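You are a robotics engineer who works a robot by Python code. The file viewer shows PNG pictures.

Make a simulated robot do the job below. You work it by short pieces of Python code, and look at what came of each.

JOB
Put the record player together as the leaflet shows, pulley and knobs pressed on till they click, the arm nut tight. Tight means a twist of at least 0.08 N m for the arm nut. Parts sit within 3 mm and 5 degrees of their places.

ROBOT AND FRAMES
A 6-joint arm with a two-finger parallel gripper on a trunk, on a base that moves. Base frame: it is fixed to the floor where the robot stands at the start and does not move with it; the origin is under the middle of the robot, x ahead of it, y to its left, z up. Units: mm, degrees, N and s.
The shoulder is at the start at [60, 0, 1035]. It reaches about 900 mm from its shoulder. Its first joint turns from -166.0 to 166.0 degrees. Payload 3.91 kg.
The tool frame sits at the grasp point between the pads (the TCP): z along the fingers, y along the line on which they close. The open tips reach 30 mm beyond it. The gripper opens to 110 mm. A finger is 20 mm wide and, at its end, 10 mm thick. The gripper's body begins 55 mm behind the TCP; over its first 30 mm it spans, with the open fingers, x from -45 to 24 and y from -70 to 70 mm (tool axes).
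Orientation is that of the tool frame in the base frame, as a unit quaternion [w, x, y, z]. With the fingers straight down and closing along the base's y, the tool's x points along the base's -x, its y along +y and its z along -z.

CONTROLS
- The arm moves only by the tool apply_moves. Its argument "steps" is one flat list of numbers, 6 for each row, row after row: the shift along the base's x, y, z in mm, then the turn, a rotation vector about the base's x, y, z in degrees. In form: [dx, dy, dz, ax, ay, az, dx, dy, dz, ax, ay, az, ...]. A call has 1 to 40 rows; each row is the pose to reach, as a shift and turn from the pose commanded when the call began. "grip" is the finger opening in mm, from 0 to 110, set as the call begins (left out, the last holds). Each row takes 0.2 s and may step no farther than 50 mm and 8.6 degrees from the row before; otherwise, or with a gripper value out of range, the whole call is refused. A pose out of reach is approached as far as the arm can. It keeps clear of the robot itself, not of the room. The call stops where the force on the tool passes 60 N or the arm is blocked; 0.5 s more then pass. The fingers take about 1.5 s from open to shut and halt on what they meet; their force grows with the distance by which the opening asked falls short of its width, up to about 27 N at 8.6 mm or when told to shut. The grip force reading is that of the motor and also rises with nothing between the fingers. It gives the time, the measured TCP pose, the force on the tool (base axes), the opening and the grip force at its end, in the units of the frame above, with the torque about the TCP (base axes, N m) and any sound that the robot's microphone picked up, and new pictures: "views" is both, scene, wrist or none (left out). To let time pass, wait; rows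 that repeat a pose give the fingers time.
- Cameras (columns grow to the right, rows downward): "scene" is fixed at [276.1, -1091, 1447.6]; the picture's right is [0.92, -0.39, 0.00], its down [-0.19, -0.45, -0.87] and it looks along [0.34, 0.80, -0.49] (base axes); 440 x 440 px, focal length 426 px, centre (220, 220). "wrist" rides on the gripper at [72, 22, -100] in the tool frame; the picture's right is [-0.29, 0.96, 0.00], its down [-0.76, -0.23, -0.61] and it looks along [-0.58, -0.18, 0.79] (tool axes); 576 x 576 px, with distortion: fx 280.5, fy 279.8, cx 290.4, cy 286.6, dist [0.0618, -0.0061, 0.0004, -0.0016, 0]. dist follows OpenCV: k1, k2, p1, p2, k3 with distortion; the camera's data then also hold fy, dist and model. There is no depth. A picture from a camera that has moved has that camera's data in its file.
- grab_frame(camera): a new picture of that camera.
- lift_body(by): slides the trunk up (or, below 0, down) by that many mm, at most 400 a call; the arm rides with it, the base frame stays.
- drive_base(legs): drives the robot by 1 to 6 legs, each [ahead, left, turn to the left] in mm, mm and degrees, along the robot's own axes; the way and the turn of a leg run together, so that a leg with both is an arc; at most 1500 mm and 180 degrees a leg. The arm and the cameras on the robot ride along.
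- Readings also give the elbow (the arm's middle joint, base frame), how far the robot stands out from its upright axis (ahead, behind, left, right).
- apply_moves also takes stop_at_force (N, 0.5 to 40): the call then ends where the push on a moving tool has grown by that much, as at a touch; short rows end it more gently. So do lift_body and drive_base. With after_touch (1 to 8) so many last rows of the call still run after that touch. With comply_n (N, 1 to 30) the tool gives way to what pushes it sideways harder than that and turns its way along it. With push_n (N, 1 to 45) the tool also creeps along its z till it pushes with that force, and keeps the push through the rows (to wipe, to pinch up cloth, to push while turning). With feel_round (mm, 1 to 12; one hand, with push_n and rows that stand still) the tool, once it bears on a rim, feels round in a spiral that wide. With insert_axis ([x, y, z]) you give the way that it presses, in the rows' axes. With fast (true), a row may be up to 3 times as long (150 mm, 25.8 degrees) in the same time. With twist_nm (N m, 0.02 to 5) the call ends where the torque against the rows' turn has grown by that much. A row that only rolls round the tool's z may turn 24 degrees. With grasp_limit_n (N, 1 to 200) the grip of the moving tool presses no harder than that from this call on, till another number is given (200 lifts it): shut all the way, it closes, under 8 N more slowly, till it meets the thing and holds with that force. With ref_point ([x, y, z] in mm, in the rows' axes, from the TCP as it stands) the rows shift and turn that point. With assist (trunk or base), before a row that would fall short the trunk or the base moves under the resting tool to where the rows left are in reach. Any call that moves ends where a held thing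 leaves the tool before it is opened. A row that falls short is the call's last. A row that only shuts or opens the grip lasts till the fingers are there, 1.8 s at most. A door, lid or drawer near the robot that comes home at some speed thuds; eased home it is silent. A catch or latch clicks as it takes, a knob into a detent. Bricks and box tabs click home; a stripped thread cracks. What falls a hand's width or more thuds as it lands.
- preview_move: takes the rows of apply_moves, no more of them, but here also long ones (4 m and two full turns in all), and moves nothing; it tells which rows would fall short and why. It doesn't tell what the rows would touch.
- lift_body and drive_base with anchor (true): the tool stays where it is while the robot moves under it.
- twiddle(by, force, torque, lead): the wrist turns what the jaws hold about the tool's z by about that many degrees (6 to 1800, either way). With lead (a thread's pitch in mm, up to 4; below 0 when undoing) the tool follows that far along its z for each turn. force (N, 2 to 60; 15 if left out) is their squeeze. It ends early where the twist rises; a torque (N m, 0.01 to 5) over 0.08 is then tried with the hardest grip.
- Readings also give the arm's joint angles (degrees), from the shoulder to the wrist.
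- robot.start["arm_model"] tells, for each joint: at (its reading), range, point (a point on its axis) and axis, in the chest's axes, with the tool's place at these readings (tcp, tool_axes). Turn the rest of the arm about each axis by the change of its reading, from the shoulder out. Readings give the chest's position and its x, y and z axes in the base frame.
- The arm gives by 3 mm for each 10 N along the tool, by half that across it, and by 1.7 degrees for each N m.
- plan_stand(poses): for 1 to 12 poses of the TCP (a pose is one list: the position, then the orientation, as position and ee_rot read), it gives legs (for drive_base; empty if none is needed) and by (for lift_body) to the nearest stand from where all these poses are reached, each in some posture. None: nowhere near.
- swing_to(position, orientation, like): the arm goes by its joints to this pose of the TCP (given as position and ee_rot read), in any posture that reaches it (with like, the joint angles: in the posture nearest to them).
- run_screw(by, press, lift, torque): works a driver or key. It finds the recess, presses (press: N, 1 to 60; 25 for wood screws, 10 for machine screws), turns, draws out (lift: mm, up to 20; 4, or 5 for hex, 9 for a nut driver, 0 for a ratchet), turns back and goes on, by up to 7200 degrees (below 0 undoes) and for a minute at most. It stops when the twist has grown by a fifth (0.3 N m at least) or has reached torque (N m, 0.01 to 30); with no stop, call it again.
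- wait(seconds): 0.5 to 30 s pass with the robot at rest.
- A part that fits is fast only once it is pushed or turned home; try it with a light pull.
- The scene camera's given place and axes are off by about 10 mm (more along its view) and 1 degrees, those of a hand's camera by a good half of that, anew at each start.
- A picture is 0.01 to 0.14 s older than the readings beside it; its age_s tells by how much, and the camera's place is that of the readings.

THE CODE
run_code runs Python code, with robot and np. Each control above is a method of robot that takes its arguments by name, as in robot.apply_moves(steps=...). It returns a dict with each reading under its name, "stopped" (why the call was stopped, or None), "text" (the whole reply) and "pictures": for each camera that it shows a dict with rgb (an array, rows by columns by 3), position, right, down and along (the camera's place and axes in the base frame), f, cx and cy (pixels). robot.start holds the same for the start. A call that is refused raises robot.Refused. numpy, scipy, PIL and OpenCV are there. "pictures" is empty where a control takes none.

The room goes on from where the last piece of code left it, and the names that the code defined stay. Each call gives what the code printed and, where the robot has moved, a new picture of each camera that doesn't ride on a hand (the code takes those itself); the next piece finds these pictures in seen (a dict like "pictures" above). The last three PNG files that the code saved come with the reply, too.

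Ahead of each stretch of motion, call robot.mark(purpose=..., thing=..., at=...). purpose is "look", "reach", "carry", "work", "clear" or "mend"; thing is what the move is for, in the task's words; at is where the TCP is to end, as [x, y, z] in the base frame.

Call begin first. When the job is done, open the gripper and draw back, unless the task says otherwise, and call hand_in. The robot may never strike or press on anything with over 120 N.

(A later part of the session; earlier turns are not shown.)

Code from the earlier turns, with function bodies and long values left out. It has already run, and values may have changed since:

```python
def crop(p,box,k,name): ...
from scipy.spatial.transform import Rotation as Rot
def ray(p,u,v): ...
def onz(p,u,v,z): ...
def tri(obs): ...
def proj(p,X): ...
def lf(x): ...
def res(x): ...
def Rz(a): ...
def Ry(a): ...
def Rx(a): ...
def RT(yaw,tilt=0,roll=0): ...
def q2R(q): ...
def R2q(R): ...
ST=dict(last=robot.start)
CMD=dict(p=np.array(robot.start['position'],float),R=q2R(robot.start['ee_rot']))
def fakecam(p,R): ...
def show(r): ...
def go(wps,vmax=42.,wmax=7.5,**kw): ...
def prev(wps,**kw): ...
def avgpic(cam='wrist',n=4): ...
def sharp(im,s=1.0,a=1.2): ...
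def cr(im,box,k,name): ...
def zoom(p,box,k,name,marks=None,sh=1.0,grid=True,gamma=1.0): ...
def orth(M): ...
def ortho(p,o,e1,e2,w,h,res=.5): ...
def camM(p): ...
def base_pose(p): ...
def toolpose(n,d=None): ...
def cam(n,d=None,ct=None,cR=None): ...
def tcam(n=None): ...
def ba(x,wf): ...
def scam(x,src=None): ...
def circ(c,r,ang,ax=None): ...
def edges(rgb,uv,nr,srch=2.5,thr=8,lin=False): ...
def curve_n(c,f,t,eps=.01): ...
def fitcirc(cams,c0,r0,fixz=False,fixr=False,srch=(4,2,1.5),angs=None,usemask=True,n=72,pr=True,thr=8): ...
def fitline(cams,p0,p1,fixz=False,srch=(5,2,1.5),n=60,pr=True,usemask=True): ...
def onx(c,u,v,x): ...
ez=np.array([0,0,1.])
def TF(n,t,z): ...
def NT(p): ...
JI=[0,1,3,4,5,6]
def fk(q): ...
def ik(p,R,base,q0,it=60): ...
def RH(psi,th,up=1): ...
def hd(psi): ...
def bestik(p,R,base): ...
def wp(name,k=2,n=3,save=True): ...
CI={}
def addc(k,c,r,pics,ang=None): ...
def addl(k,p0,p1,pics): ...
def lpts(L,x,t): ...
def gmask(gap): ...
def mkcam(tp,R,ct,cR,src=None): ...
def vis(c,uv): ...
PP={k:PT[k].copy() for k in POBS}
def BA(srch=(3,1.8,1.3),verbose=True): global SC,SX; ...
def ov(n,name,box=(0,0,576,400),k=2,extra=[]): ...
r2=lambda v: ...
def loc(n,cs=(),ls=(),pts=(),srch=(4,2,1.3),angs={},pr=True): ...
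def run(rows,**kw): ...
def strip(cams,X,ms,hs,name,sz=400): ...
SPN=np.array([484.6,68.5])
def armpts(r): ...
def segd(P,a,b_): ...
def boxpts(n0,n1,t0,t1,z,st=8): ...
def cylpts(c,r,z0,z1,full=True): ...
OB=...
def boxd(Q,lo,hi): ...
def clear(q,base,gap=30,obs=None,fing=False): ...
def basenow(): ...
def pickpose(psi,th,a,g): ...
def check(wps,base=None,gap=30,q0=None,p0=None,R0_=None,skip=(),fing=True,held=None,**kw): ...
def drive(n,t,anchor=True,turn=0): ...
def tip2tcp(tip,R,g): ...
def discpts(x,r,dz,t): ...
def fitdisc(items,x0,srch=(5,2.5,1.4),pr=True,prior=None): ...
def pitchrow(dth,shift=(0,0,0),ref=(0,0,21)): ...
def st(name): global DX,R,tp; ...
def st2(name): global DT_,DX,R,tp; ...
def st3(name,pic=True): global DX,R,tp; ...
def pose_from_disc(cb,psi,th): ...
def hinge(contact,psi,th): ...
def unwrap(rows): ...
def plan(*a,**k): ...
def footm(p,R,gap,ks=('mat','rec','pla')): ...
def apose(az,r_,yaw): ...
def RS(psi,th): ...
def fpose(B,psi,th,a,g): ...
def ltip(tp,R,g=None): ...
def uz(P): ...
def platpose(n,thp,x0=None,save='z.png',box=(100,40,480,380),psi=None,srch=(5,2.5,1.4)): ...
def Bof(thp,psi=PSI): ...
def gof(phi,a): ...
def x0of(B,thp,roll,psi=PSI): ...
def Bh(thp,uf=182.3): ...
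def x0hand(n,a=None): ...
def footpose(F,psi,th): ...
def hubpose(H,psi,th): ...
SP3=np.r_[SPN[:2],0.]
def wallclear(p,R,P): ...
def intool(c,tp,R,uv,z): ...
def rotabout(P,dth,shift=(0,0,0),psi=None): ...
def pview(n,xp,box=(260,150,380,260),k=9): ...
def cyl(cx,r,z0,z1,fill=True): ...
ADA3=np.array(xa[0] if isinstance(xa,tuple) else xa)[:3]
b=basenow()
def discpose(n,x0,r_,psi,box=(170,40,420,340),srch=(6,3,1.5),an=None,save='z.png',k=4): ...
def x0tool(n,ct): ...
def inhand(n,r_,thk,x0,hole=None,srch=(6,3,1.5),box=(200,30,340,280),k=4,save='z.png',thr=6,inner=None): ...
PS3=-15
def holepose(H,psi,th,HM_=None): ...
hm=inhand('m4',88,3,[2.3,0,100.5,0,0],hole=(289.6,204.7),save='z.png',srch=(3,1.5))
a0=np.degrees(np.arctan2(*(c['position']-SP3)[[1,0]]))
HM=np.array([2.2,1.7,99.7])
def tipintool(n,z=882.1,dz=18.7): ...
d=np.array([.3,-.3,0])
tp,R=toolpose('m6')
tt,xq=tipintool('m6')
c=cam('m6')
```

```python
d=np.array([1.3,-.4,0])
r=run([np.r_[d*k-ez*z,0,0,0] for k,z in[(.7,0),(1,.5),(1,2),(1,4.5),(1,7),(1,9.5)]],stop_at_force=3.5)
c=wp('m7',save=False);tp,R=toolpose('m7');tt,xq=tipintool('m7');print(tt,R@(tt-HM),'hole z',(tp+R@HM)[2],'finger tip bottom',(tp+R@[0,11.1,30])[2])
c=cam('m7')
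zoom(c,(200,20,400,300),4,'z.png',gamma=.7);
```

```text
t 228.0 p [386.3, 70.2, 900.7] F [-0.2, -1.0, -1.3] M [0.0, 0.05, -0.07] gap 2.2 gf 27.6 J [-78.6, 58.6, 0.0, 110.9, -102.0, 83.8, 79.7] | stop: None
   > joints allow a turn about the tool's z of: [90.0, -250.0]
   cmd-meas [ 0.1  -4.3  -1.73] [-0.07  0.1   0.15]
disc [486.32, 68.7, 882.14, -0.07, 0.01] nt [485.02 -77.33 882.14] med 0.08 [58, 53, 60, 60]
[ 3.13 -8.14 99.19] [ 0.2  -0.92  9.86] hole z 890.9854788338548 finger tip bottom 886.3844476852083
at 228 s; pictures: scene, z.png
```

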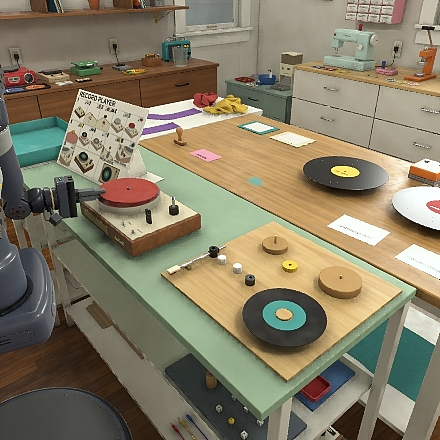

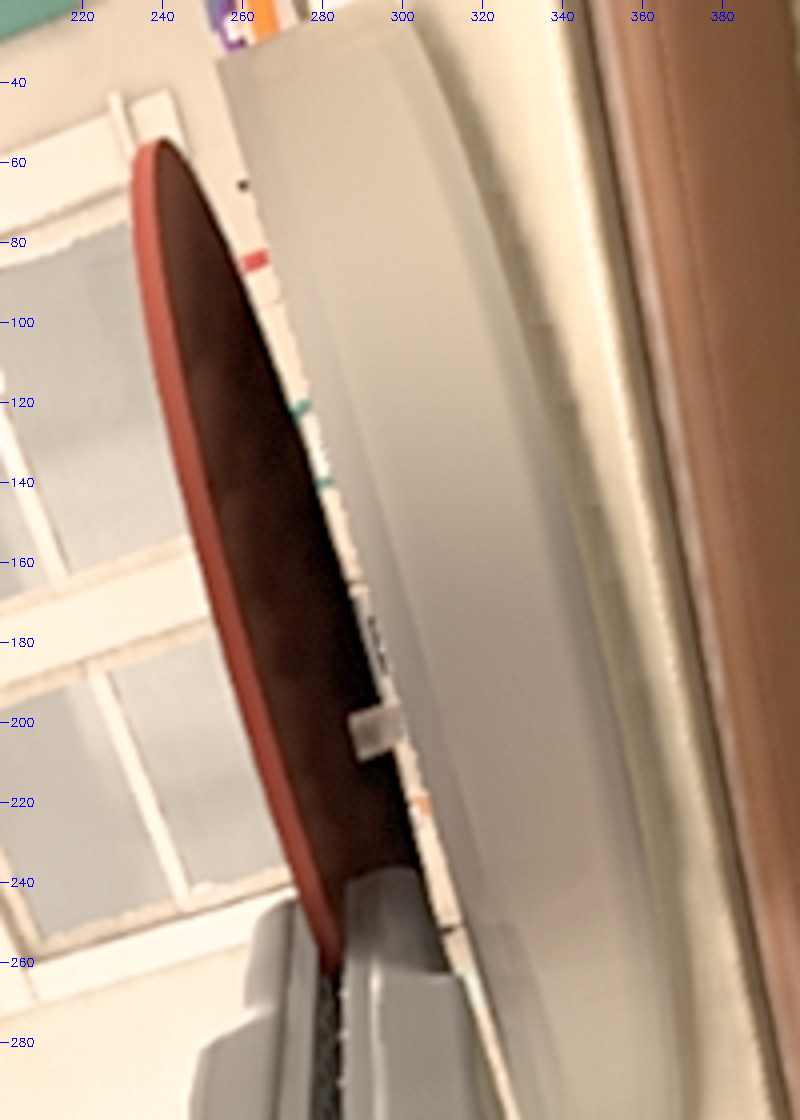

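```python
h=hd(PS3)
robot.mark(purpose='clear',thing='mat',at=[float(x) for x in tp-h*45+ez*20])
r=run([np.r_[-h*a+ez*z,0,0,0] for a,z in[(0,0),(4,0),(11,.3),(19,.5),(28,1),(40,10),(48,25)]],grip=7,stop_at_force=6)
c=wp('m8',save=True)
OB['platter']=cyl(SPN,92,860,885.3)
RA2=RT(0)
W=[(TF(350,-70,985),RS(-18,22)),(TF(420,-220,1000),RS(-25,52)),(TF(560,-450,950),RS(-20,82)),(ADA3*[1,1,0]+TF(-8,12,895),RA2),(ADA3*[1,1,0]+ez*868,RA2)]
check(W,gap=52);prev(W)
```

```text
t 231.4 p [339.7, 65.4, 925.2] F [0.2, -1.0, 0.3] M [-0.01, 0.02, 0.0] gap 6.2 gf 0.2 J [-86.8, 53.7, 0.0, 114.1, -94.3, 85.1, 77.8] | stop: None
   > joints allow a turn about the tool's z of: [90.0, -250.0]
   cmd-meas [-1.27 -1.26 -1.23] [ 0.02  0.1  -0.42]
27 rows, ik err 0.0, max dq 21 end q [ 9. 77. 21.  0. 83. -8.] {'plinth': (39.1, 'fing', 0), 'table': (37.7, 'fing', 26), 'board': (29.6, 'fing', 26), 'platter': (28.5, 'fing', 0), 'stand': (27.1, 'fing', 26), 'ada': (18.8, 'fing', 26)}
every row is in reach
at 231 s; pictures: scene, m8.png
```

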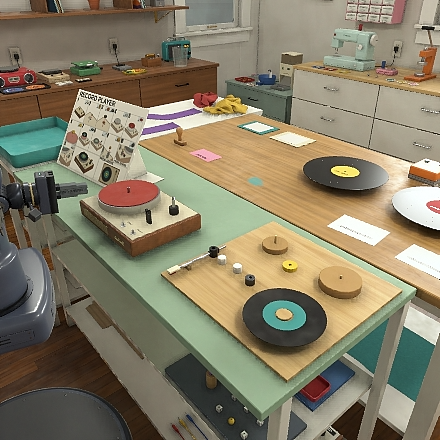

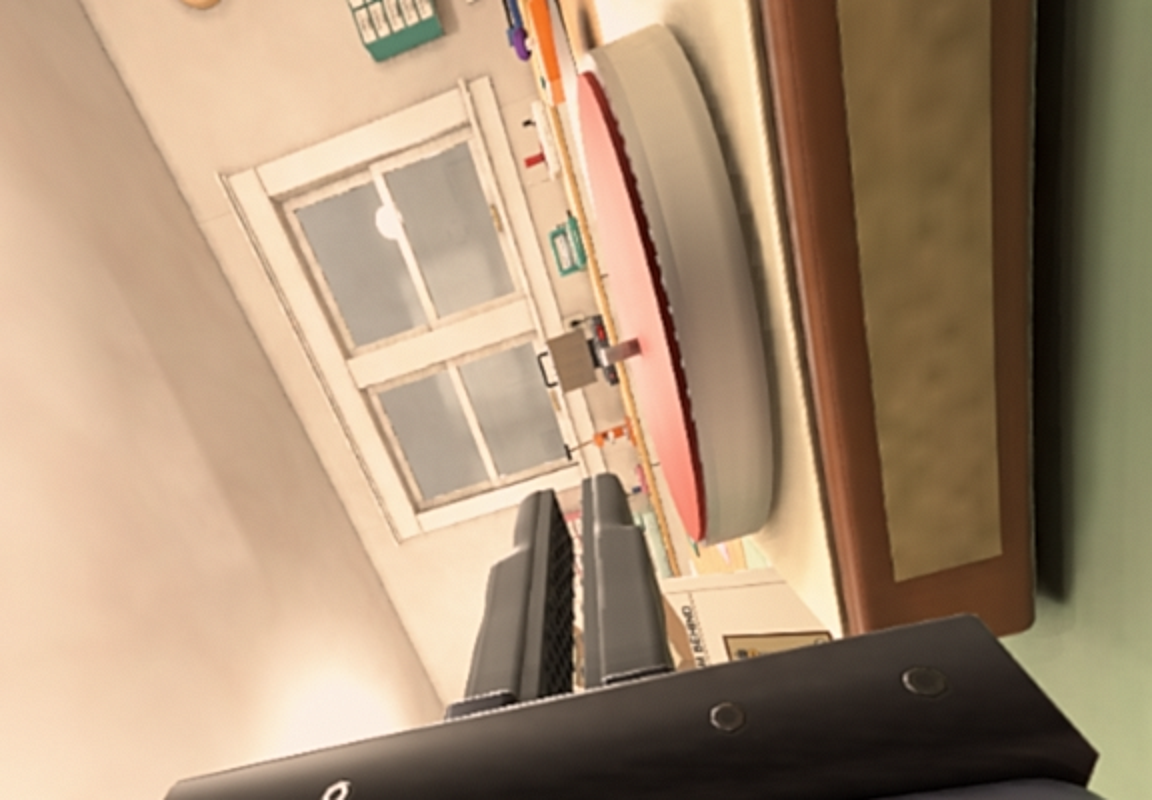

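```python
def jpath(W,**kw):
    rows=plan(W,**kw);q=np.array(ST['last']['joint angles'])[JI];Q=[]
    for rw in rows:
        q,e=ik(CMD['p']+rw[:3],Rot.from_rotvec(np.radians(rw[3:])).as_matrix()@CMD['R'],basenow(),q);Q.append(q)
    return np.array(Q)
print(jpath(W).round()[::2])
W=[(TF(370,-55,985),RS(-25,25)),(TF(465,-160,1000),RS(-40,55)),(TF(580,-420,950),RS(-55,82)),(ADA3*[1,1,0]+TF(-8,12,895),RT(15-45)),(ADA3*[1,1,0]+ez*868,RT(-30))]
print(jpath(W).round()[::2]);check(W,gap=52)
```

```text
[[-86.  49. 116. -93.  81.  75.]
 [-81.  30. 119. -85.  67.  56.]
 [-63.  18. 122. -79.  49.  39.]
 [-42.  13. 117. -55.  36.   2.]
 [-24.  17. 110. -31.  30. -36.]
 [-11.  26.  97. -10.  37. -67.]
 [ -2.  38.  80.  -2.  51. -83.]
 [  2.  45.  68.  -1.  59. -79.]
 [  3.  49.  63.  -1.  62. -66.]
 [  4.  54.  56.  -2.  65. -52.]
 [  5.  58.  49.  -2.  69. -39.]
 [  6.  63.  41.  -1.  74. -26.]
 [  8.  69.  31.  -0.  80. -12.]
 [  9.  77.  21.   0.  83.  -8.]]
[[-86.  50. 114. -92.  82.  75.]
 [-81.  36. 112. -82.  71.  57.]
 [-70.  28. 109. -71.  61.  41.]
 [-56.  25. 104. -56.  53.  21.]
 [-42.  25.  98. -40.  50.   1.]
 [-28.  29.  93. -28.  47. -16.]
 [-16.  35.  84. -16.  51. -31.]
 [ -6.  44.  70.  -7.  59. -43.]
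 [ -3.  49.  63.  -6.  64. -35.]
 [ -0.  53.  57.  -5.  67. -23.]
 [  2.  57.  51.  -4.  70. -12.]
 [  4.  62.  43.  -3.  74.   0.]
 [  6.  67.  35.  -1.  78.  12.]
 [  8.  73.  25.   0.  82.  22.]]
28 rows, ik err 0.0, max dq 12 end q [ 9. 77. 21.  0. 83. 22.] {'plinth': (36.4, 'fing', 0), 'table': (37.7, 'fing', 27), 'board': (29.6, 'fing', 27), 'platter': (25.7, 'fing', 0), 'stand': (27.0, 'fing', 27), 'ada': (18.8, 'fing', 27)}
at 231 s; pictures: none, as the robot has not moved
```

```python
RA2=RT(45)
W=[(TF(370,-55,985),RS(-25,25)),(TF(465,-160,1000),RS(-40,55)),(TF(580,-420,950),RS(-55,82)),(ADA3*[1,1,0]+TF(-8,12,895),RA2),(ADA3*[1,1,0]+ez*868,RA2)]
check(W,gap=52)
robot.mark(purpose='reach',thing='adapter',at=[float(x) for x in ADA3*[1,1,0]+ez*841])
r=go(W,grip=52)
c=wp('a7');tp,R=toolpose('a7');c=cam('a7')
xa=fitcirc([c],ADA3,18.75,fixz=True,fixr=True,srch=(6,3,1.5));xa=np.array(xa[0] if isinstance(xa,tuple) else xa)
print(R.T@(xa[:3]-tp),tp-CMD['p'])
zoom(c,(220,170,360,310),6,'z.png',marks=[proj(c,circ(xa[:3],18.75,np.arange(0,361,5)))]);
```

```text
21 rows, ik err 0.0, max dq 13 end q [  9.  77.  21.   0.  83. -53.] {'plinth': (36.3, 'fing', 0), 'table': (37.7, 'fing', 20), 'board': (29.6, 'fing', 20), 'platter': (25.7, 'fing', 0), 'stand': (36.2, 'fing', 20), 'ada': (18.8, 'fing', 20)}
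t 236.1 p [791.3, -356.3, 869.1] F [0.0, 0.8, -0.1] M [0.0, 0.05, -0.01] gap 52.2 gf 0.1 J [8.5, 76.5, 0.0, 21.1, -0.1, 82.1, -53.1] | stop: None
   > joints allow a turn about the tool's z of: [220.0, -120.0]
   cmd-meas [-2.52 -0.65 -1.1 ] [ 0.17  0.19 -0.03]
c [788.86, -357.81, 819.2] dia 37.50 med 0.10 [72]
[ 2.73  0.66 49.44] [2.28 0.69 0.65]
at 236 s; pictures: scene, a7.png, z.png
```

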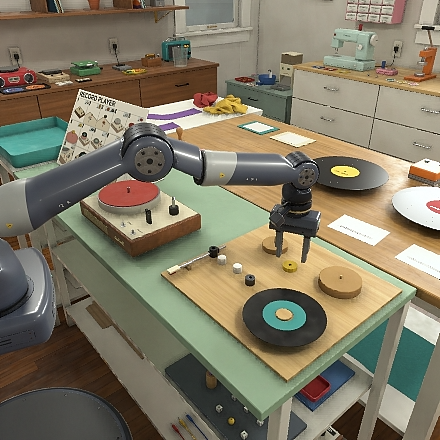

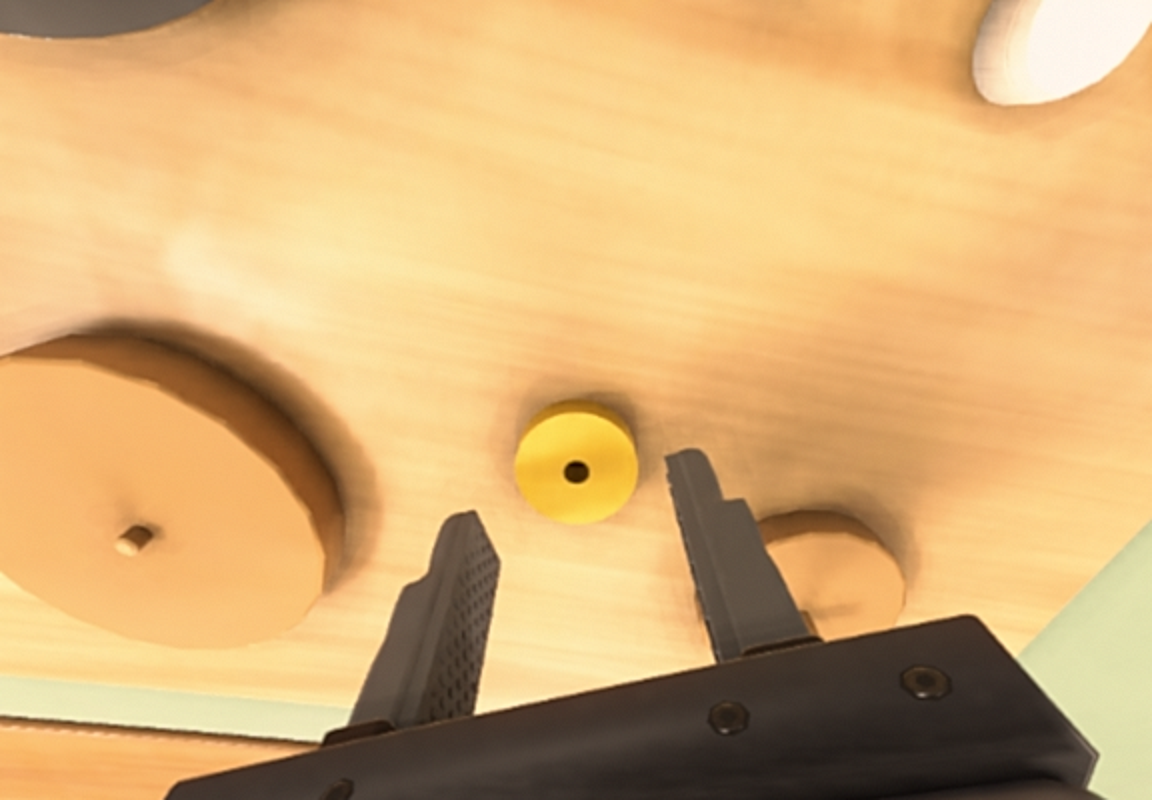

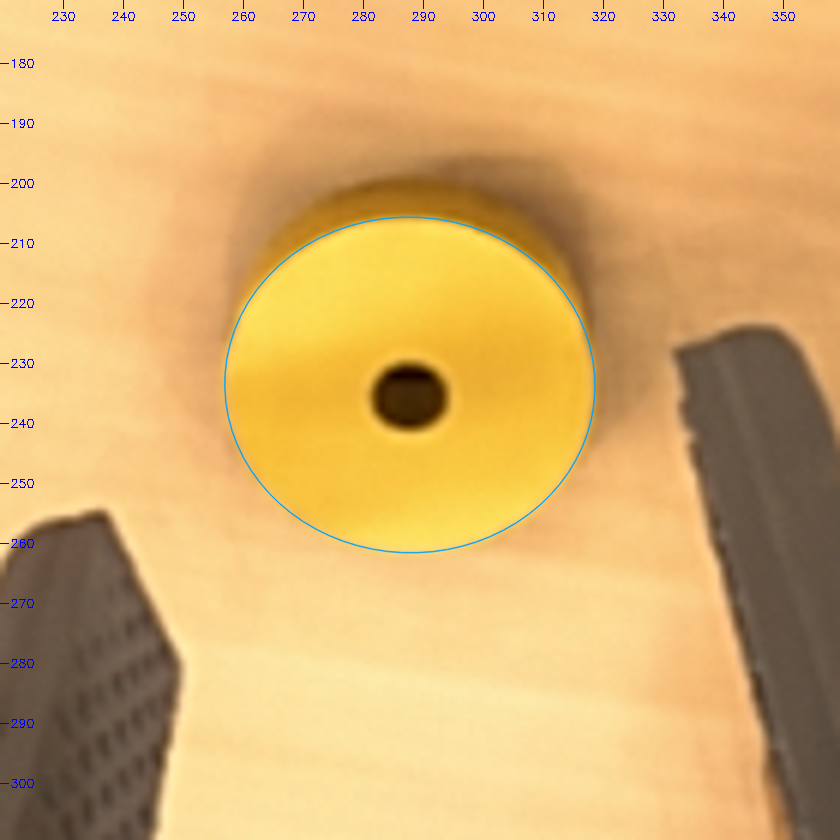

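```python
d=xa[:3]*[1,1,0]+ez*841.7-tp;d[:2]*=.5
r=run([np.r_[d*[k,k,0]+ez*d[2]*j,0,0,0] for k,j in[(.5,.25),(1,.6),(1,.88),(1,1)]],grip=45)
r=run([[0,0,0,0,0,0]],grip=0)
c=wp('a8',save=False);tp,R=toolpose('a8');c=cam('a8')
xa=fitcirc([c],xa[:3],18.75,fixz=True,fixr=True,srch=(5,3,1.5));xa=np.array(xa[0] if isinstance(xa,tuple) else xa)
xh=fitcirc([c],xa[:3],3.9,fixz=True,srch=(3,1.5));xh=np.array(xh[0] if isinstance(xh,tuple) else xh)
hA=R.T@(xa[:3]-tp);print(hA,R.T@(xh[:3]-tp),tp)
zoom(c,(220,190,360,310),6,'z.png',marks=[proj(c,circ(xa[:3],18.75,np.arange(0,361,5))),proj(c,circ(xh[:3],xh[3],np.arange(0,361,5)))]);
```

```text
t 237.8 p [788.9, -356.0, 840.7] F [0.9, 0.0, -0.6] M [0.02, 0.0, 0.0] gap 44.7 gf 0.1 J [8.6, 77.9, 0.0, 23.1, -0.1, 78.8, -53.1] | stop: None
   > joints allow a turn about the tool's z of: [220.0, -120.0]
   cmd-meas [-1.22 -1.72  0.35] [ 0.21  0.09 -0.03]
t 238.6 p [788.6, -355.7, 840.9] F [0.8, 0.3, -0.1] M [0.04, 0.01, 0.01] gap 35.7 gf 27.3 J [8.5, 77.9, 0.0, 23.0, -0.1, 78.9, -53.1] | stop: None
   > mean force: [-0.08, -0.09, -0.11]
   > joints allow a turn about the tool's z of: [220.0, -120.0]
   cmd-meas [-0.92 -2.02  0.15] [ 0.15 -0.06 -0.03]
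c [788.67, -356.07, 819.2] dia 37.50 med 0.15 [40]
c [788.68, -355.99, 819.2] dia 7.70 med 0.03 [72]
[ 0.06 -0.03 22.33] [ 0.    0.02 22.33] [ 788.7  -355.94  841.53]
at 239 s; pictures: scene, z.png
```

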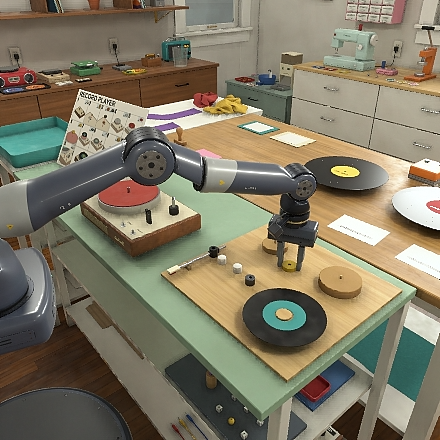

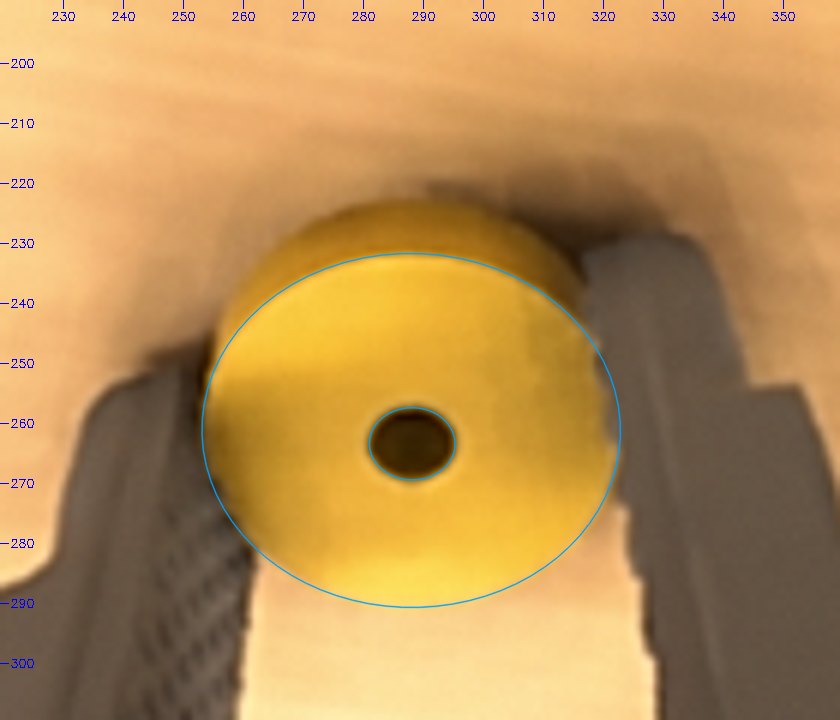

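```python
robot.mark(purpose='carry',thing='adapter',at=[float(x) for x in SP3+ez*918.3])
OB.pop('ada',None)
W=[(tp+TF(-6,4,30),None),(TF(620,-500,925),None),(TF(545,-300,985),RT(38)),(TF(495,-115,975),RT(30)),(SP3+ez*950,RT(30)),(SP3+ez*939.5,RT(30))]
check(W,gap=36,held=(np.array([0,0,27.7]),np.array([0,0,1.]),18.75,5.4))
r=go(W)
c=wp('a9');tp,R=toolpose('a9');c=cam('a9')
def fc(*a,**k):
    x=fitcirc(*a,**k);return np.array(x[0] if isinstance(x,tuple) else x)
xm=fc([c],np.r_[SPN[:2],885],88,fixr=True,srch=(4,2,1.3));xq=fc([c],np.r_[SPN[:2],882.1],92,fixr=True,srch=(3,2,1.3))
xh=fc([c],tp+R@[0,0,22.33],3.85,fixz=True,fixr=True,srch=(3,1.5))
print(tp-CMD['p'],tp,R.T@(xh[:3]-tp))
zoom(c,(100,40,480,380),3,'z.png',marks=[proj(c,circ(x[:3],x[3],np.arange(0,361,3))) for x in(xm,xq)]+[proj(c,PP['spt'])]);
```

```text
16 rows, ik err 0.0, max dq 8 end q [-42.  40.  79.   0.  61.  12.] {'pivot': (39.2, 'held', 10), 'spindle': (5.4, 'held', 15), 'table': (26.9, 'held', 0), 'board': (18.8, 'held', 0), 'idler': (39.4, 'held', 15), 'platter': (21.1, 'held', 15), 'stand': (37.5, 'fing', 0)}
t 242.8 p [485.7, 70.9, 940.5] F [-0.3, 0.0, -0.3] M [0.01, 0.01, -0.01] gap 35.7 gf 27.5 J [-41.7, 40.1, 0.0, 78.4, 0.0, 61.3, 12.1] | stop: None
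   > joints allow a turn about the tool's z of: [160.0, -180.0]
   cmd-meas [-1.1 -2.4 -1. ] [ 0.    0.   -0.02]
c [483.44, 68.94, 884.98] dia 176.00 med 0.05 [60]
c [484.27, 68.89, 882.71] dia 184.00 med 0.08 [47]
c [485.96, 70.94, 917.68] dia 7.70 med 0.05 [66]
[1.26 2.39 0.51] [485.86  70.89 940.01] [-0.07 -0.   22.33]
at 243 s; pictures: scene, a9.png, z.png
```

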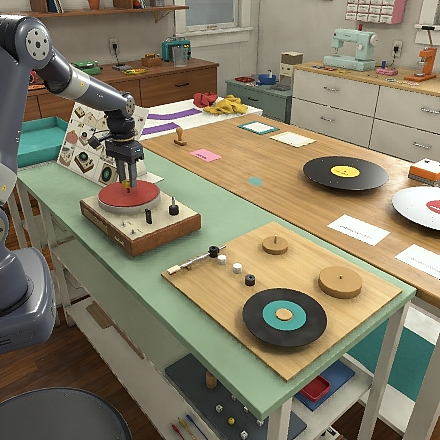

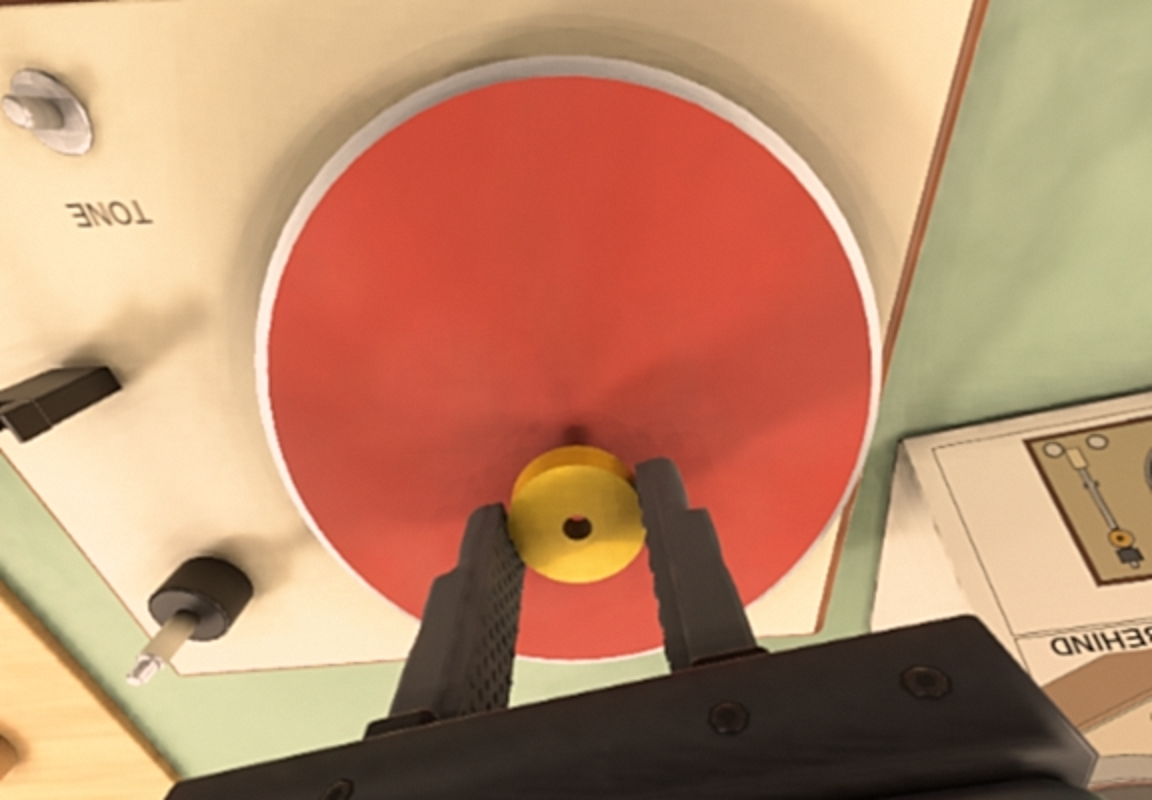

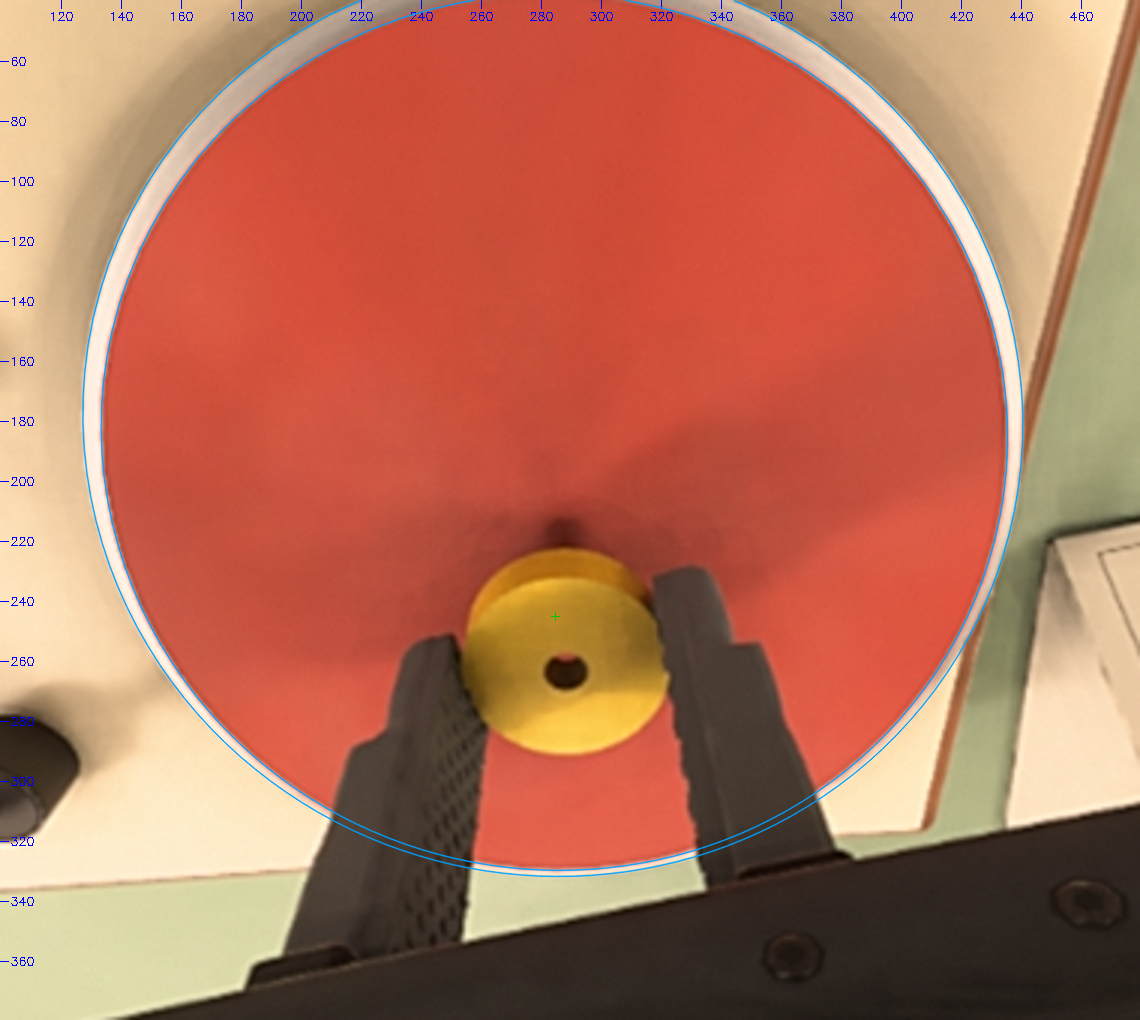

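```python
def spin_xy(n):
    c=cam(n);xq=fc([c],np.r_[SPN[:2],882.3],92,fixr=True,srch=(4,2,1.3),pr=False);xm=fc([c],np.r_[SPN[:2]+[-.8,0],885],88,fixr=True,srch=(4,2,1.3),pr=False)
    return (xq[:3]*.6+(xm[:3]+[.7,0,-2.6])*.4)
r=run([[-1.9,-2.3,-3.5,0,0,0]])
c=wp('a10',save=False);tp,R=toolpose('a10');sx=spin_xy('a10');e=sx-(tp+R@[0,0,33.1]);print(sx,e)
```

```text
t 243.4 p [483.2, 68.7, 938.0] F [-0.6, -0.7, -0.5] M [0.03, 0.0, 0.0] gap 35.7 gf 26.6 J [-41.6, 39.8, 0.0, 79.5, 0.0, 60.4, 12.0] | stop: None
   > joints allow a turn about the tool's z of: [160.0, -180.0]
   cmd-meas [-0.5 -2.5 -2. ] [ 0.    0.   -0.02]
[484.42  68.39 883.07] [  0.98   1.49 -21.2 ]
at 243 s; pictures: scene
```

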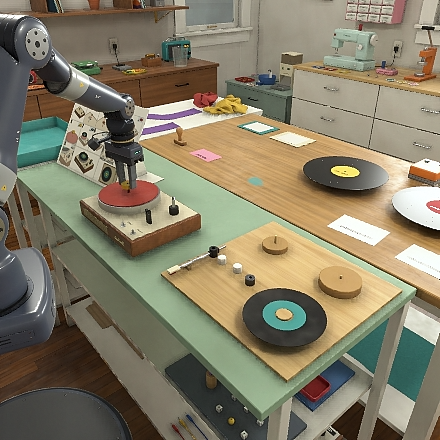

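```python
r=run([[.6,.9,-1.2,0,0,0]])
c=wp('a11',save=False);tp,R=toolpose('a11');sx=spin_xy('a11');e=sx-(tp+R@[0,0,33.1]);print(sx,e)
```

```text
t 243.7 p [484.5, 68.6, 937.2] F [0.3, -0.4, 0.2] M [0.02, -0.01, 0.0] gap 35.7 gf 27.2 J [-41.7, 40.0, 0.0, 79.3, 0.0, 60.5, 12.1] | stop: None
   > joints allow a turn about the tool's z of: [160.0, -180.0]
   cmd-meas [-1.2 -1.5 -2.4] [ 0.    0.   -0.02]
[484.99  69.18 881.84] [  0.32   0.94 -21.8 ]
at 244 s; pictures: scene
```

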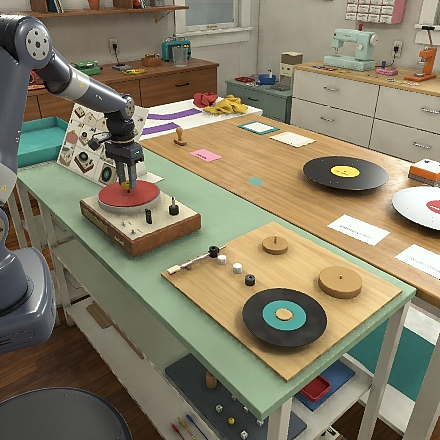

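```python
r=run([[.2,.6,-z,0,0,0] for z in(1.5,4,7,11,15,18,20.5)],stop_at_force=4)
c=wp('a12',save=False);tp,R=toolpose('a12');sx=spin_xy('a12');e=sx-(tp+R@[0,0,33.1]);print(sx,e)
zoom(cam('a12'),(220,190,360,310),6,'z.png');
```

```text
t 244.9 p [484.1, 69.5, 935.2] F [-0.1, -0.5, 0.4] M [0.02, 0.02, -0.03] gap 35.7 gf 26.5 J [-41.7, 40.2, 0.0, 79.4, 0.0, 60.2, 12.1] | stop: stopped in row 3: the force on the tool changed by as much as was asked; the commanded pose now lies on the row's line, as far along as the tool got
   > joints allow a turn about the tool's z of: [160.0, -180.0]
   > stopped in row 3: the force on the tool changed by as much as was asked; the commanded pose now lies on the row's line, as far along as the tool got
   cmd-meas [-0.72 -2.17 -0.96] [-0.03  0.11 -0.13]
[485.05  69.37 882.36] [  0.59   0.23 -19.75]
at 245 s; pictures: scene, z.png
```

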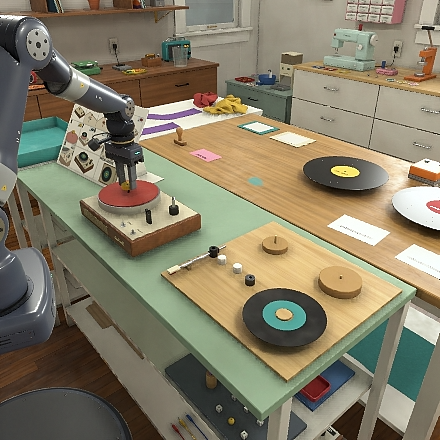

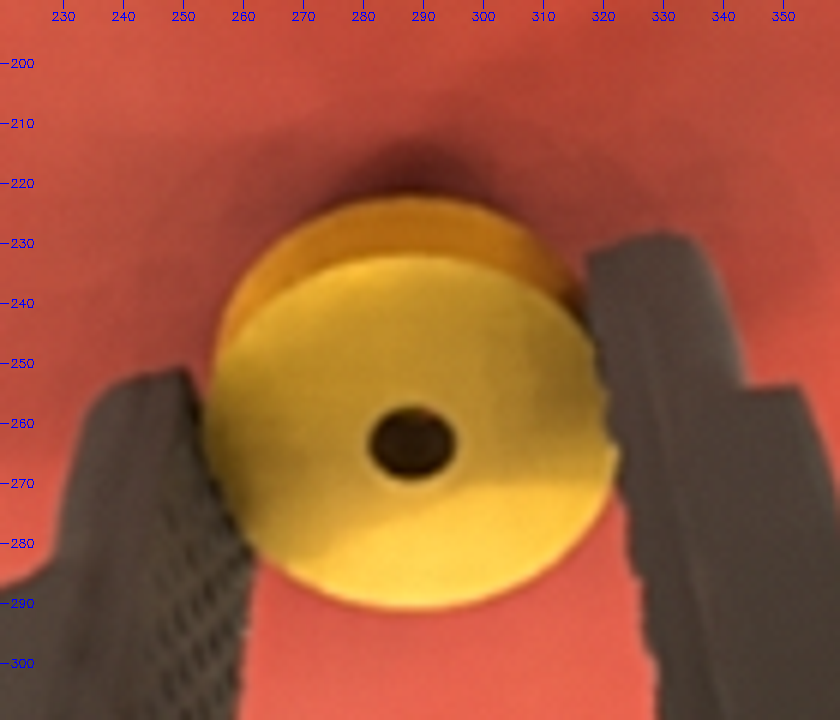

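```python
r=run([[0,0,0,0,0,0]]*3,push_n=10,feel_round=1.5)
c=wp('a13',save=False);tp,R=toolpose('a13');sx=spin_xy('a13');e=sx-(tp+R@[0,0,33.1]);print(sx,e)
zoom(cam('a13'),(220,190,360,310),6,'z.png');
```

```text
t 247.9 p [484.9, 68.3, 919.0] F [-0.3, 0.5, -0.1] M [-0.01, -0.01, -0.01] gap 35.7 gf 27.1 J [-41.7, 41.7, 0.0, 80.0, -0.2, 58.1, 12.2] | stop: stopped in row 3: it sank and bears again, or is held from two sides; the commanded pose is now the measured one
   > mean force: [1.25, -0.59, 4.62]
   > joints allow a turn about the tool's z of: [160.0, -180.0]
   > the tool went since the first touch: [0.6, -0.5, -15.5]
   > stopped in row 3: it sank and bears again, or is held from two sides; the commanded pose is now the measured one
   cmd-meas [0. 0. 0.] [0. 0. 0.]
[484.99  68.2  883.35] [ 0.1   0.3  -2.45]
at 248 s; pictures: scene, z.png
```

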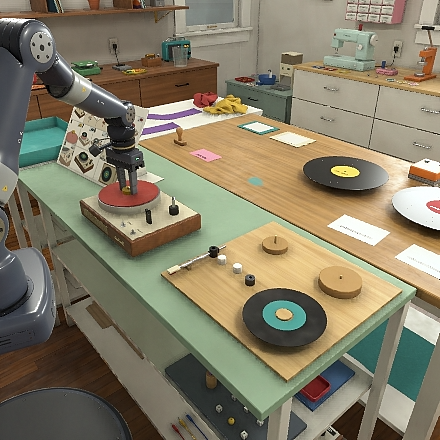

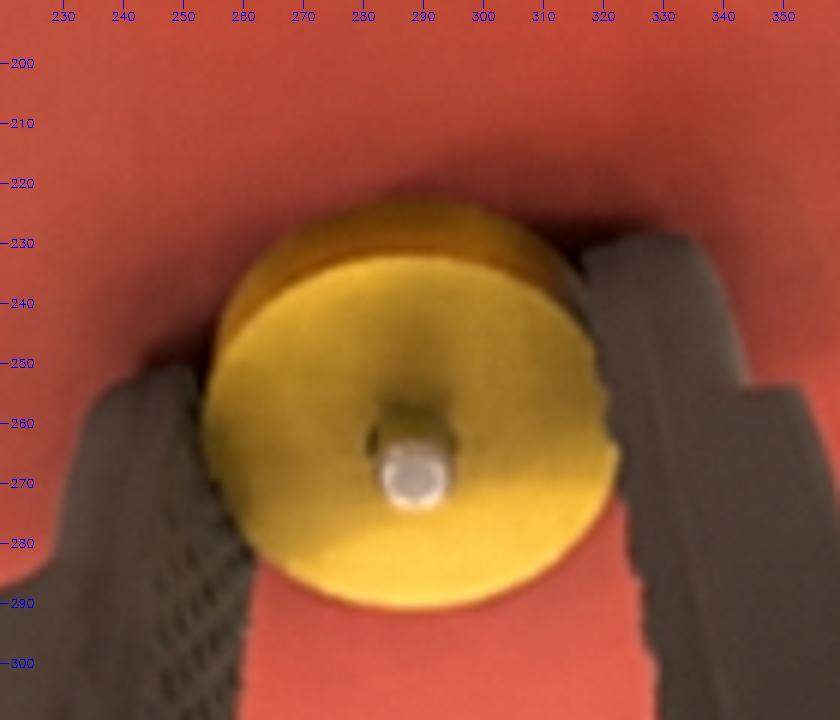

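```python
RC=np.r_[CI['rec']['x'][:2],0]+TF(0,-2,0)
OB['platter']=np.vstack([cyl(SPN,92,860,885.3),cyl(SPN,18.75,885,896.5)])
for psi in(-45,-55,-65,-75,-85):
    q=np.array([10,55,100,-100,45,40.])
    for dz,th,g_ in[(0,28,24),(31,15,3)]:
        B=RC+ez*(830+dz)-hd(psi)*87.3;p,Rr=fpose(B,psi,th,17,g_);q,e=ik(p,Rr,b,q,200);cl=clear(q,b,g_,fing=True)
        print(psi,th,q.round(),round(e,1),{k:v for k,v in cl.items() if v[0]<30 and k not in('rec','table')})
```

```text
-45 28 [  24.   54.  110. -164.   46.   88.] 44.5 {'board': (3.0, 'fing')}
-45 15 [  23.   58.  113. -164.   66.   89.] 50.8 {'board': (22.9, 'body')}
-55 28 [  16.   54.  108. -152.   46.   81.] 0.0 {'board': (4.8, 'fing')}
-55 15 [  15.   58.  110. -154.   64.   85.] 0.0 {'board': (19.5, 'body')}
-65 28 [  10.   55.  103. -130.   46.   72.] 0.0 {'board': (4.8, 'fing')}
-65 15 [   7.   59.  105. -135.   63.   78.] 0.0 {'board': (19.5, 'body')}
-75 28 [   5.   57.   96. -110.   49.   62.] 0.0 {'board': (4.8, 'fing')}
-75 15 [   2.   60.   98. -117.   64.   70.] 0.0 {'board': (19.5, 'body')}
-85 28 [  2.  60.  88. -93.  54.  53.] 0.0 {'board': (5.3, 'fing'), 'cw': (22.0, 'body')}
-85 15 [  -1.   63.   89. -101.   67.   61.] 0.0 {'board': (19.5, 'body'), 'knobs': (29.2, 'body'), 'cw': (23.3, 'body')}
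at 248 s; pictures: none, as the robot has not moved
```

```python
PR=-75
robot.mark(purpose='clear',thing='adapter',at=[float(x) for x in SP3+ez*955])
r=run([[0,0,0,0,0,0],[0,0,0,0,0,0],[0,0,10,0,0,0],[0,-3,35,0,0,0]],grip=46)
BR=RC+ez*830-hd(PR)*87.3
p1,R1=fpose(BR+ez*1,PR,28,-12,24)
W=[(TF(480,-130,985),RS(-78,80)),(TF(470,-320,985),RS(-76,56)),(TF(462,-490,925),RS(PR,34)),(TF(459,-560,880),RS(PR,28)),(p1+[-1,-1,2.5],R1)]
check(W,gap=24);print(jpath(W).round()[::3])
robot.mark(purpose='reach',thing='record',at=[float(x) for x in fpose(BR,PR,28,17,24)[0]])
r=go(W,grip=24)
c=wp('r1');tp,R=toolpose('r1');c=cam('r1');print(tp-CMD['p'])
xr=fc([c],np.r_[RC[:2],832.1],87.3,fixr=True,srch=(6,3,1.5));xl=fc([c],np.r_[RC[:2],832.3],45.1,fixr=True,srch=(6,3,1.5));print(NT(xr[:3]),NT(xl[:3]))
zoom(c,(170,60,420,340),4,'z.png',marks=[proj(c,circ(x[:3],x[3],np.arange(0,361,5.))) for x in(xr,xl)]);
```

```text
t 249.5 p [484.8, 68.6, 951.1] F [0.5, -0.2, -0.9] M [-0.03, -0.03, 0.0] gap 45.7 gf 0.1 J [-41.6, 38.7, 0.0, 78.5, -0.2, 62.7, 12.1] | stop: None
   > joints allow a turn about the tool's z of: [160.0, -180.0]
   cmd-meas [ 0.1 -3.3  2.9] [ 0.08  0.14 -0.  ]
14 rows, ik err 0.0, max dq 11 end q [   2.   54.  100. -107.   50.   62.] {'spindle': (32.6, 'fing', 0), 'table': (30.0, 'fing', 13), 'board': (21.9, 'fing', 13), 'rec': (9.7, 'fing', 13), 'platter': (37.1, 'fing', 0)}
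[[ -41.   37.   79.   -4.   65.   13.]
 [ -35.   31.   88.  -23.   65.   16.]
 [ -25.   30.   97.  -44.   58.   20.]
 [ -14.   37.  104.  -75.   51.   40.]
 [  -0.   51.  102. -105.   51.   60.]]
t 253.4 p [611.3, -419.2, 864.9] F [0.0, 0.1, -0.2] M [0.0, 0.0, -0.02] gap 23.6 gf 0.0 J [1.4, 53.0, 0.0, 100.7, -107.2, 50.1, 61.5] | stop: None
   > joints allow a turn about the tool's z of: [110.0, -230.0]
   cmd-meas [ 0.91 -3.52 -1.09] [-0.44 -0.15 -0.41]
[-0.99  2.87  0.13]
c [674.52, -521.3, 831.48] dia 174.60 med 0.15 [47]
c [675.01, -521.77, 831.36] dia 90.20 med 0.09 [72]
[ 491.42 -696.59  831.48] [ 491.75 -697.18  831.36]
at 253 s; pictures: scene, r1.png, z.png
```

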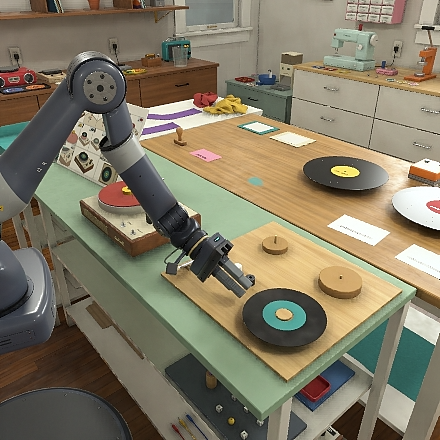

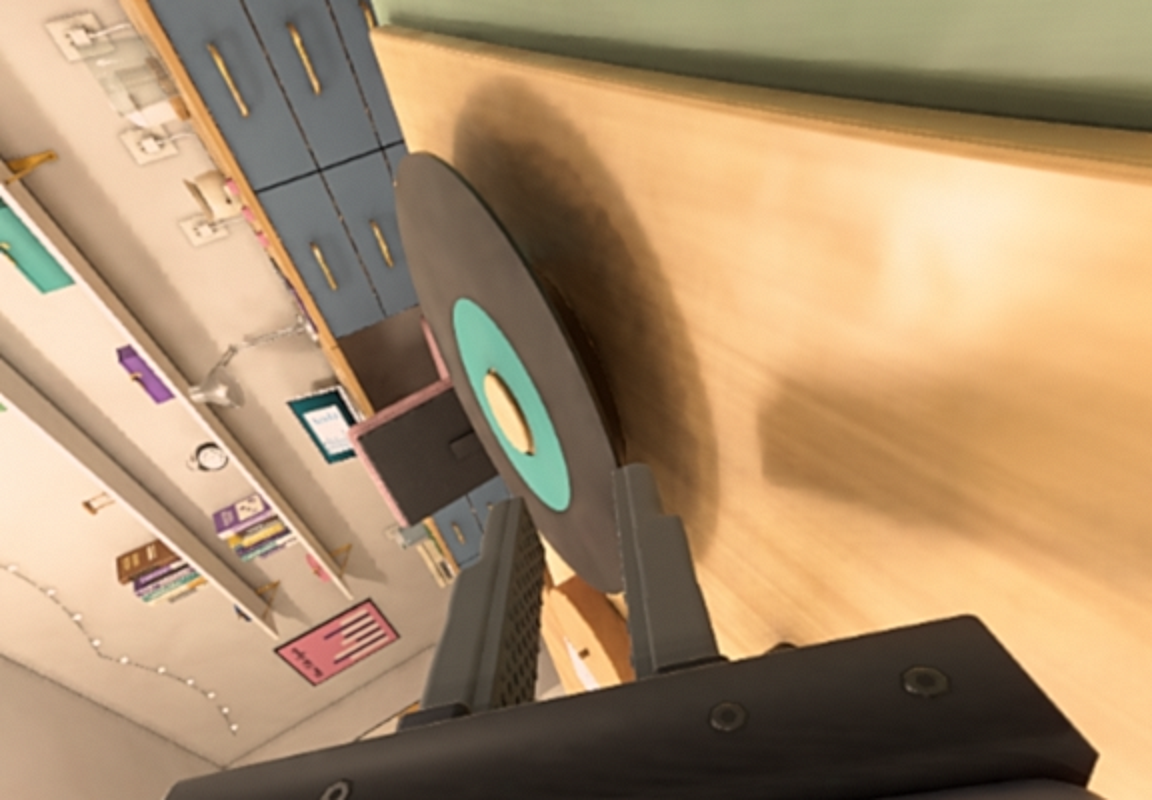

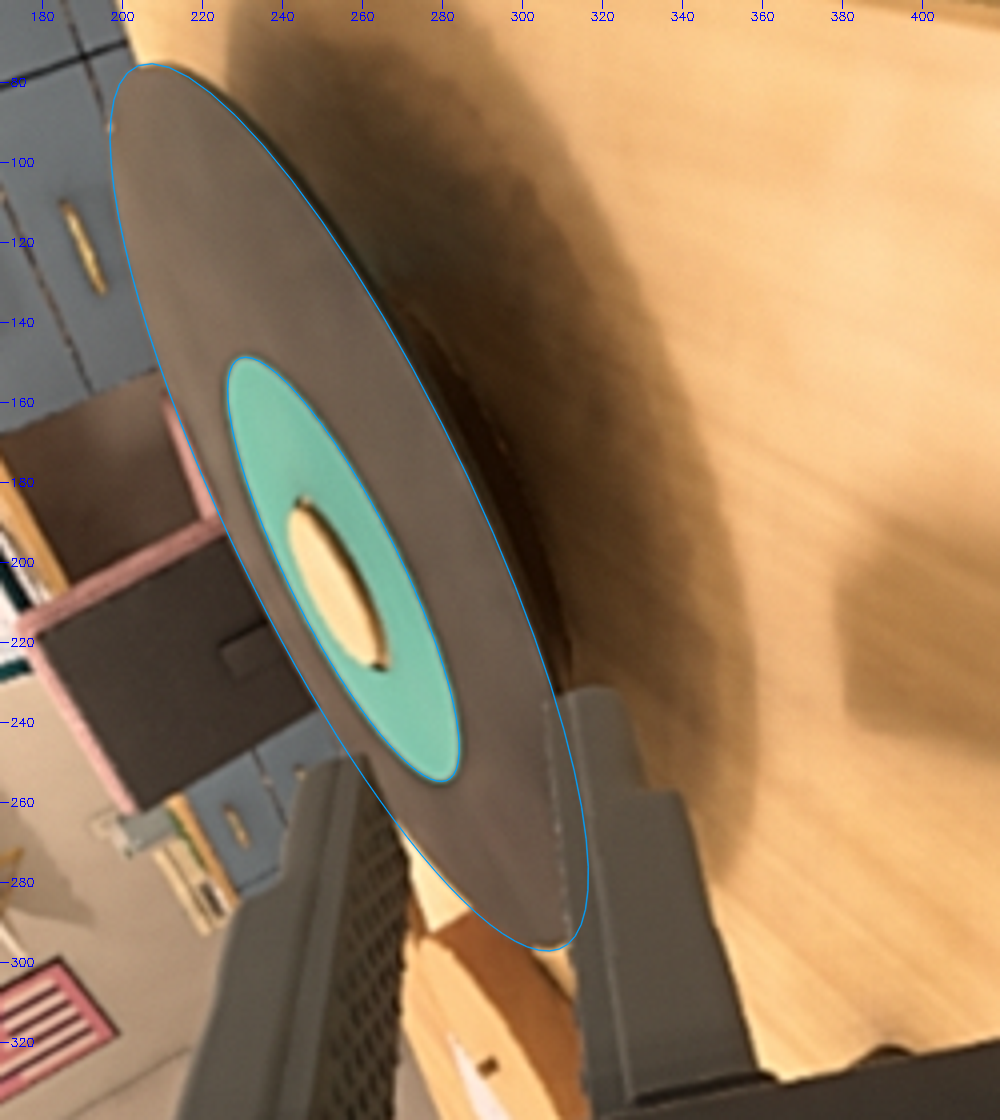

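```python
RC=np.r_[(xr[:2]+xl[:2])/2,0];BR=RC+ez*829.4-hd(PR)*87.3
off=(CMD['p']-tp)*[.5,.7,0]+[0,0,1]
W=[]
for dz,th,a in[(-2,28,-3),(-2.5,28,8),(-2,28,17),(3,26,17),(9,23,17)]:
    p,Rr=fpose(BR+ez*dz,PR,th,a,23.6);W.append((p+off,Rr))
r=go(W,vmax=9,wmax=3,stop_at_force=4)
c=wp('r2',save=False);tp,R=toolpose('r2')
xd=discpose('r2',np.r_[RC[:2],835.5,(np.cross(ez,hd(PR))*3.8)[:2]],87.3,PR)
```

```text
t 255.7 p [624.3, -440.9, 855.1] F [-1.1, 0.1, -0.3] M [0.03, 0.04, 0.01] gap 23.6 gf 0.4 J [3.6, 57.7, 0.0, 97.8, -113.4, 54.4, 65.8] | stop: None
   > joints allow a turn about the tool's z of: [100.0, -230.0]
   cmd-meas [ 0.66 -2.46  0.24] [-0.53 -0.07 -0.41]
disc [658.42, -494.67, 840.86, 3.25, 2.36] nt [ 483.86 -666.4   840.86] med 0.19 [47]
tilt [4.01, -0.27] centre in tool [0.64, -13.06, 63.14] normal in tool [-0.008, -0.943, -0.333]
at 256 s; pictures: scene, z.png
```

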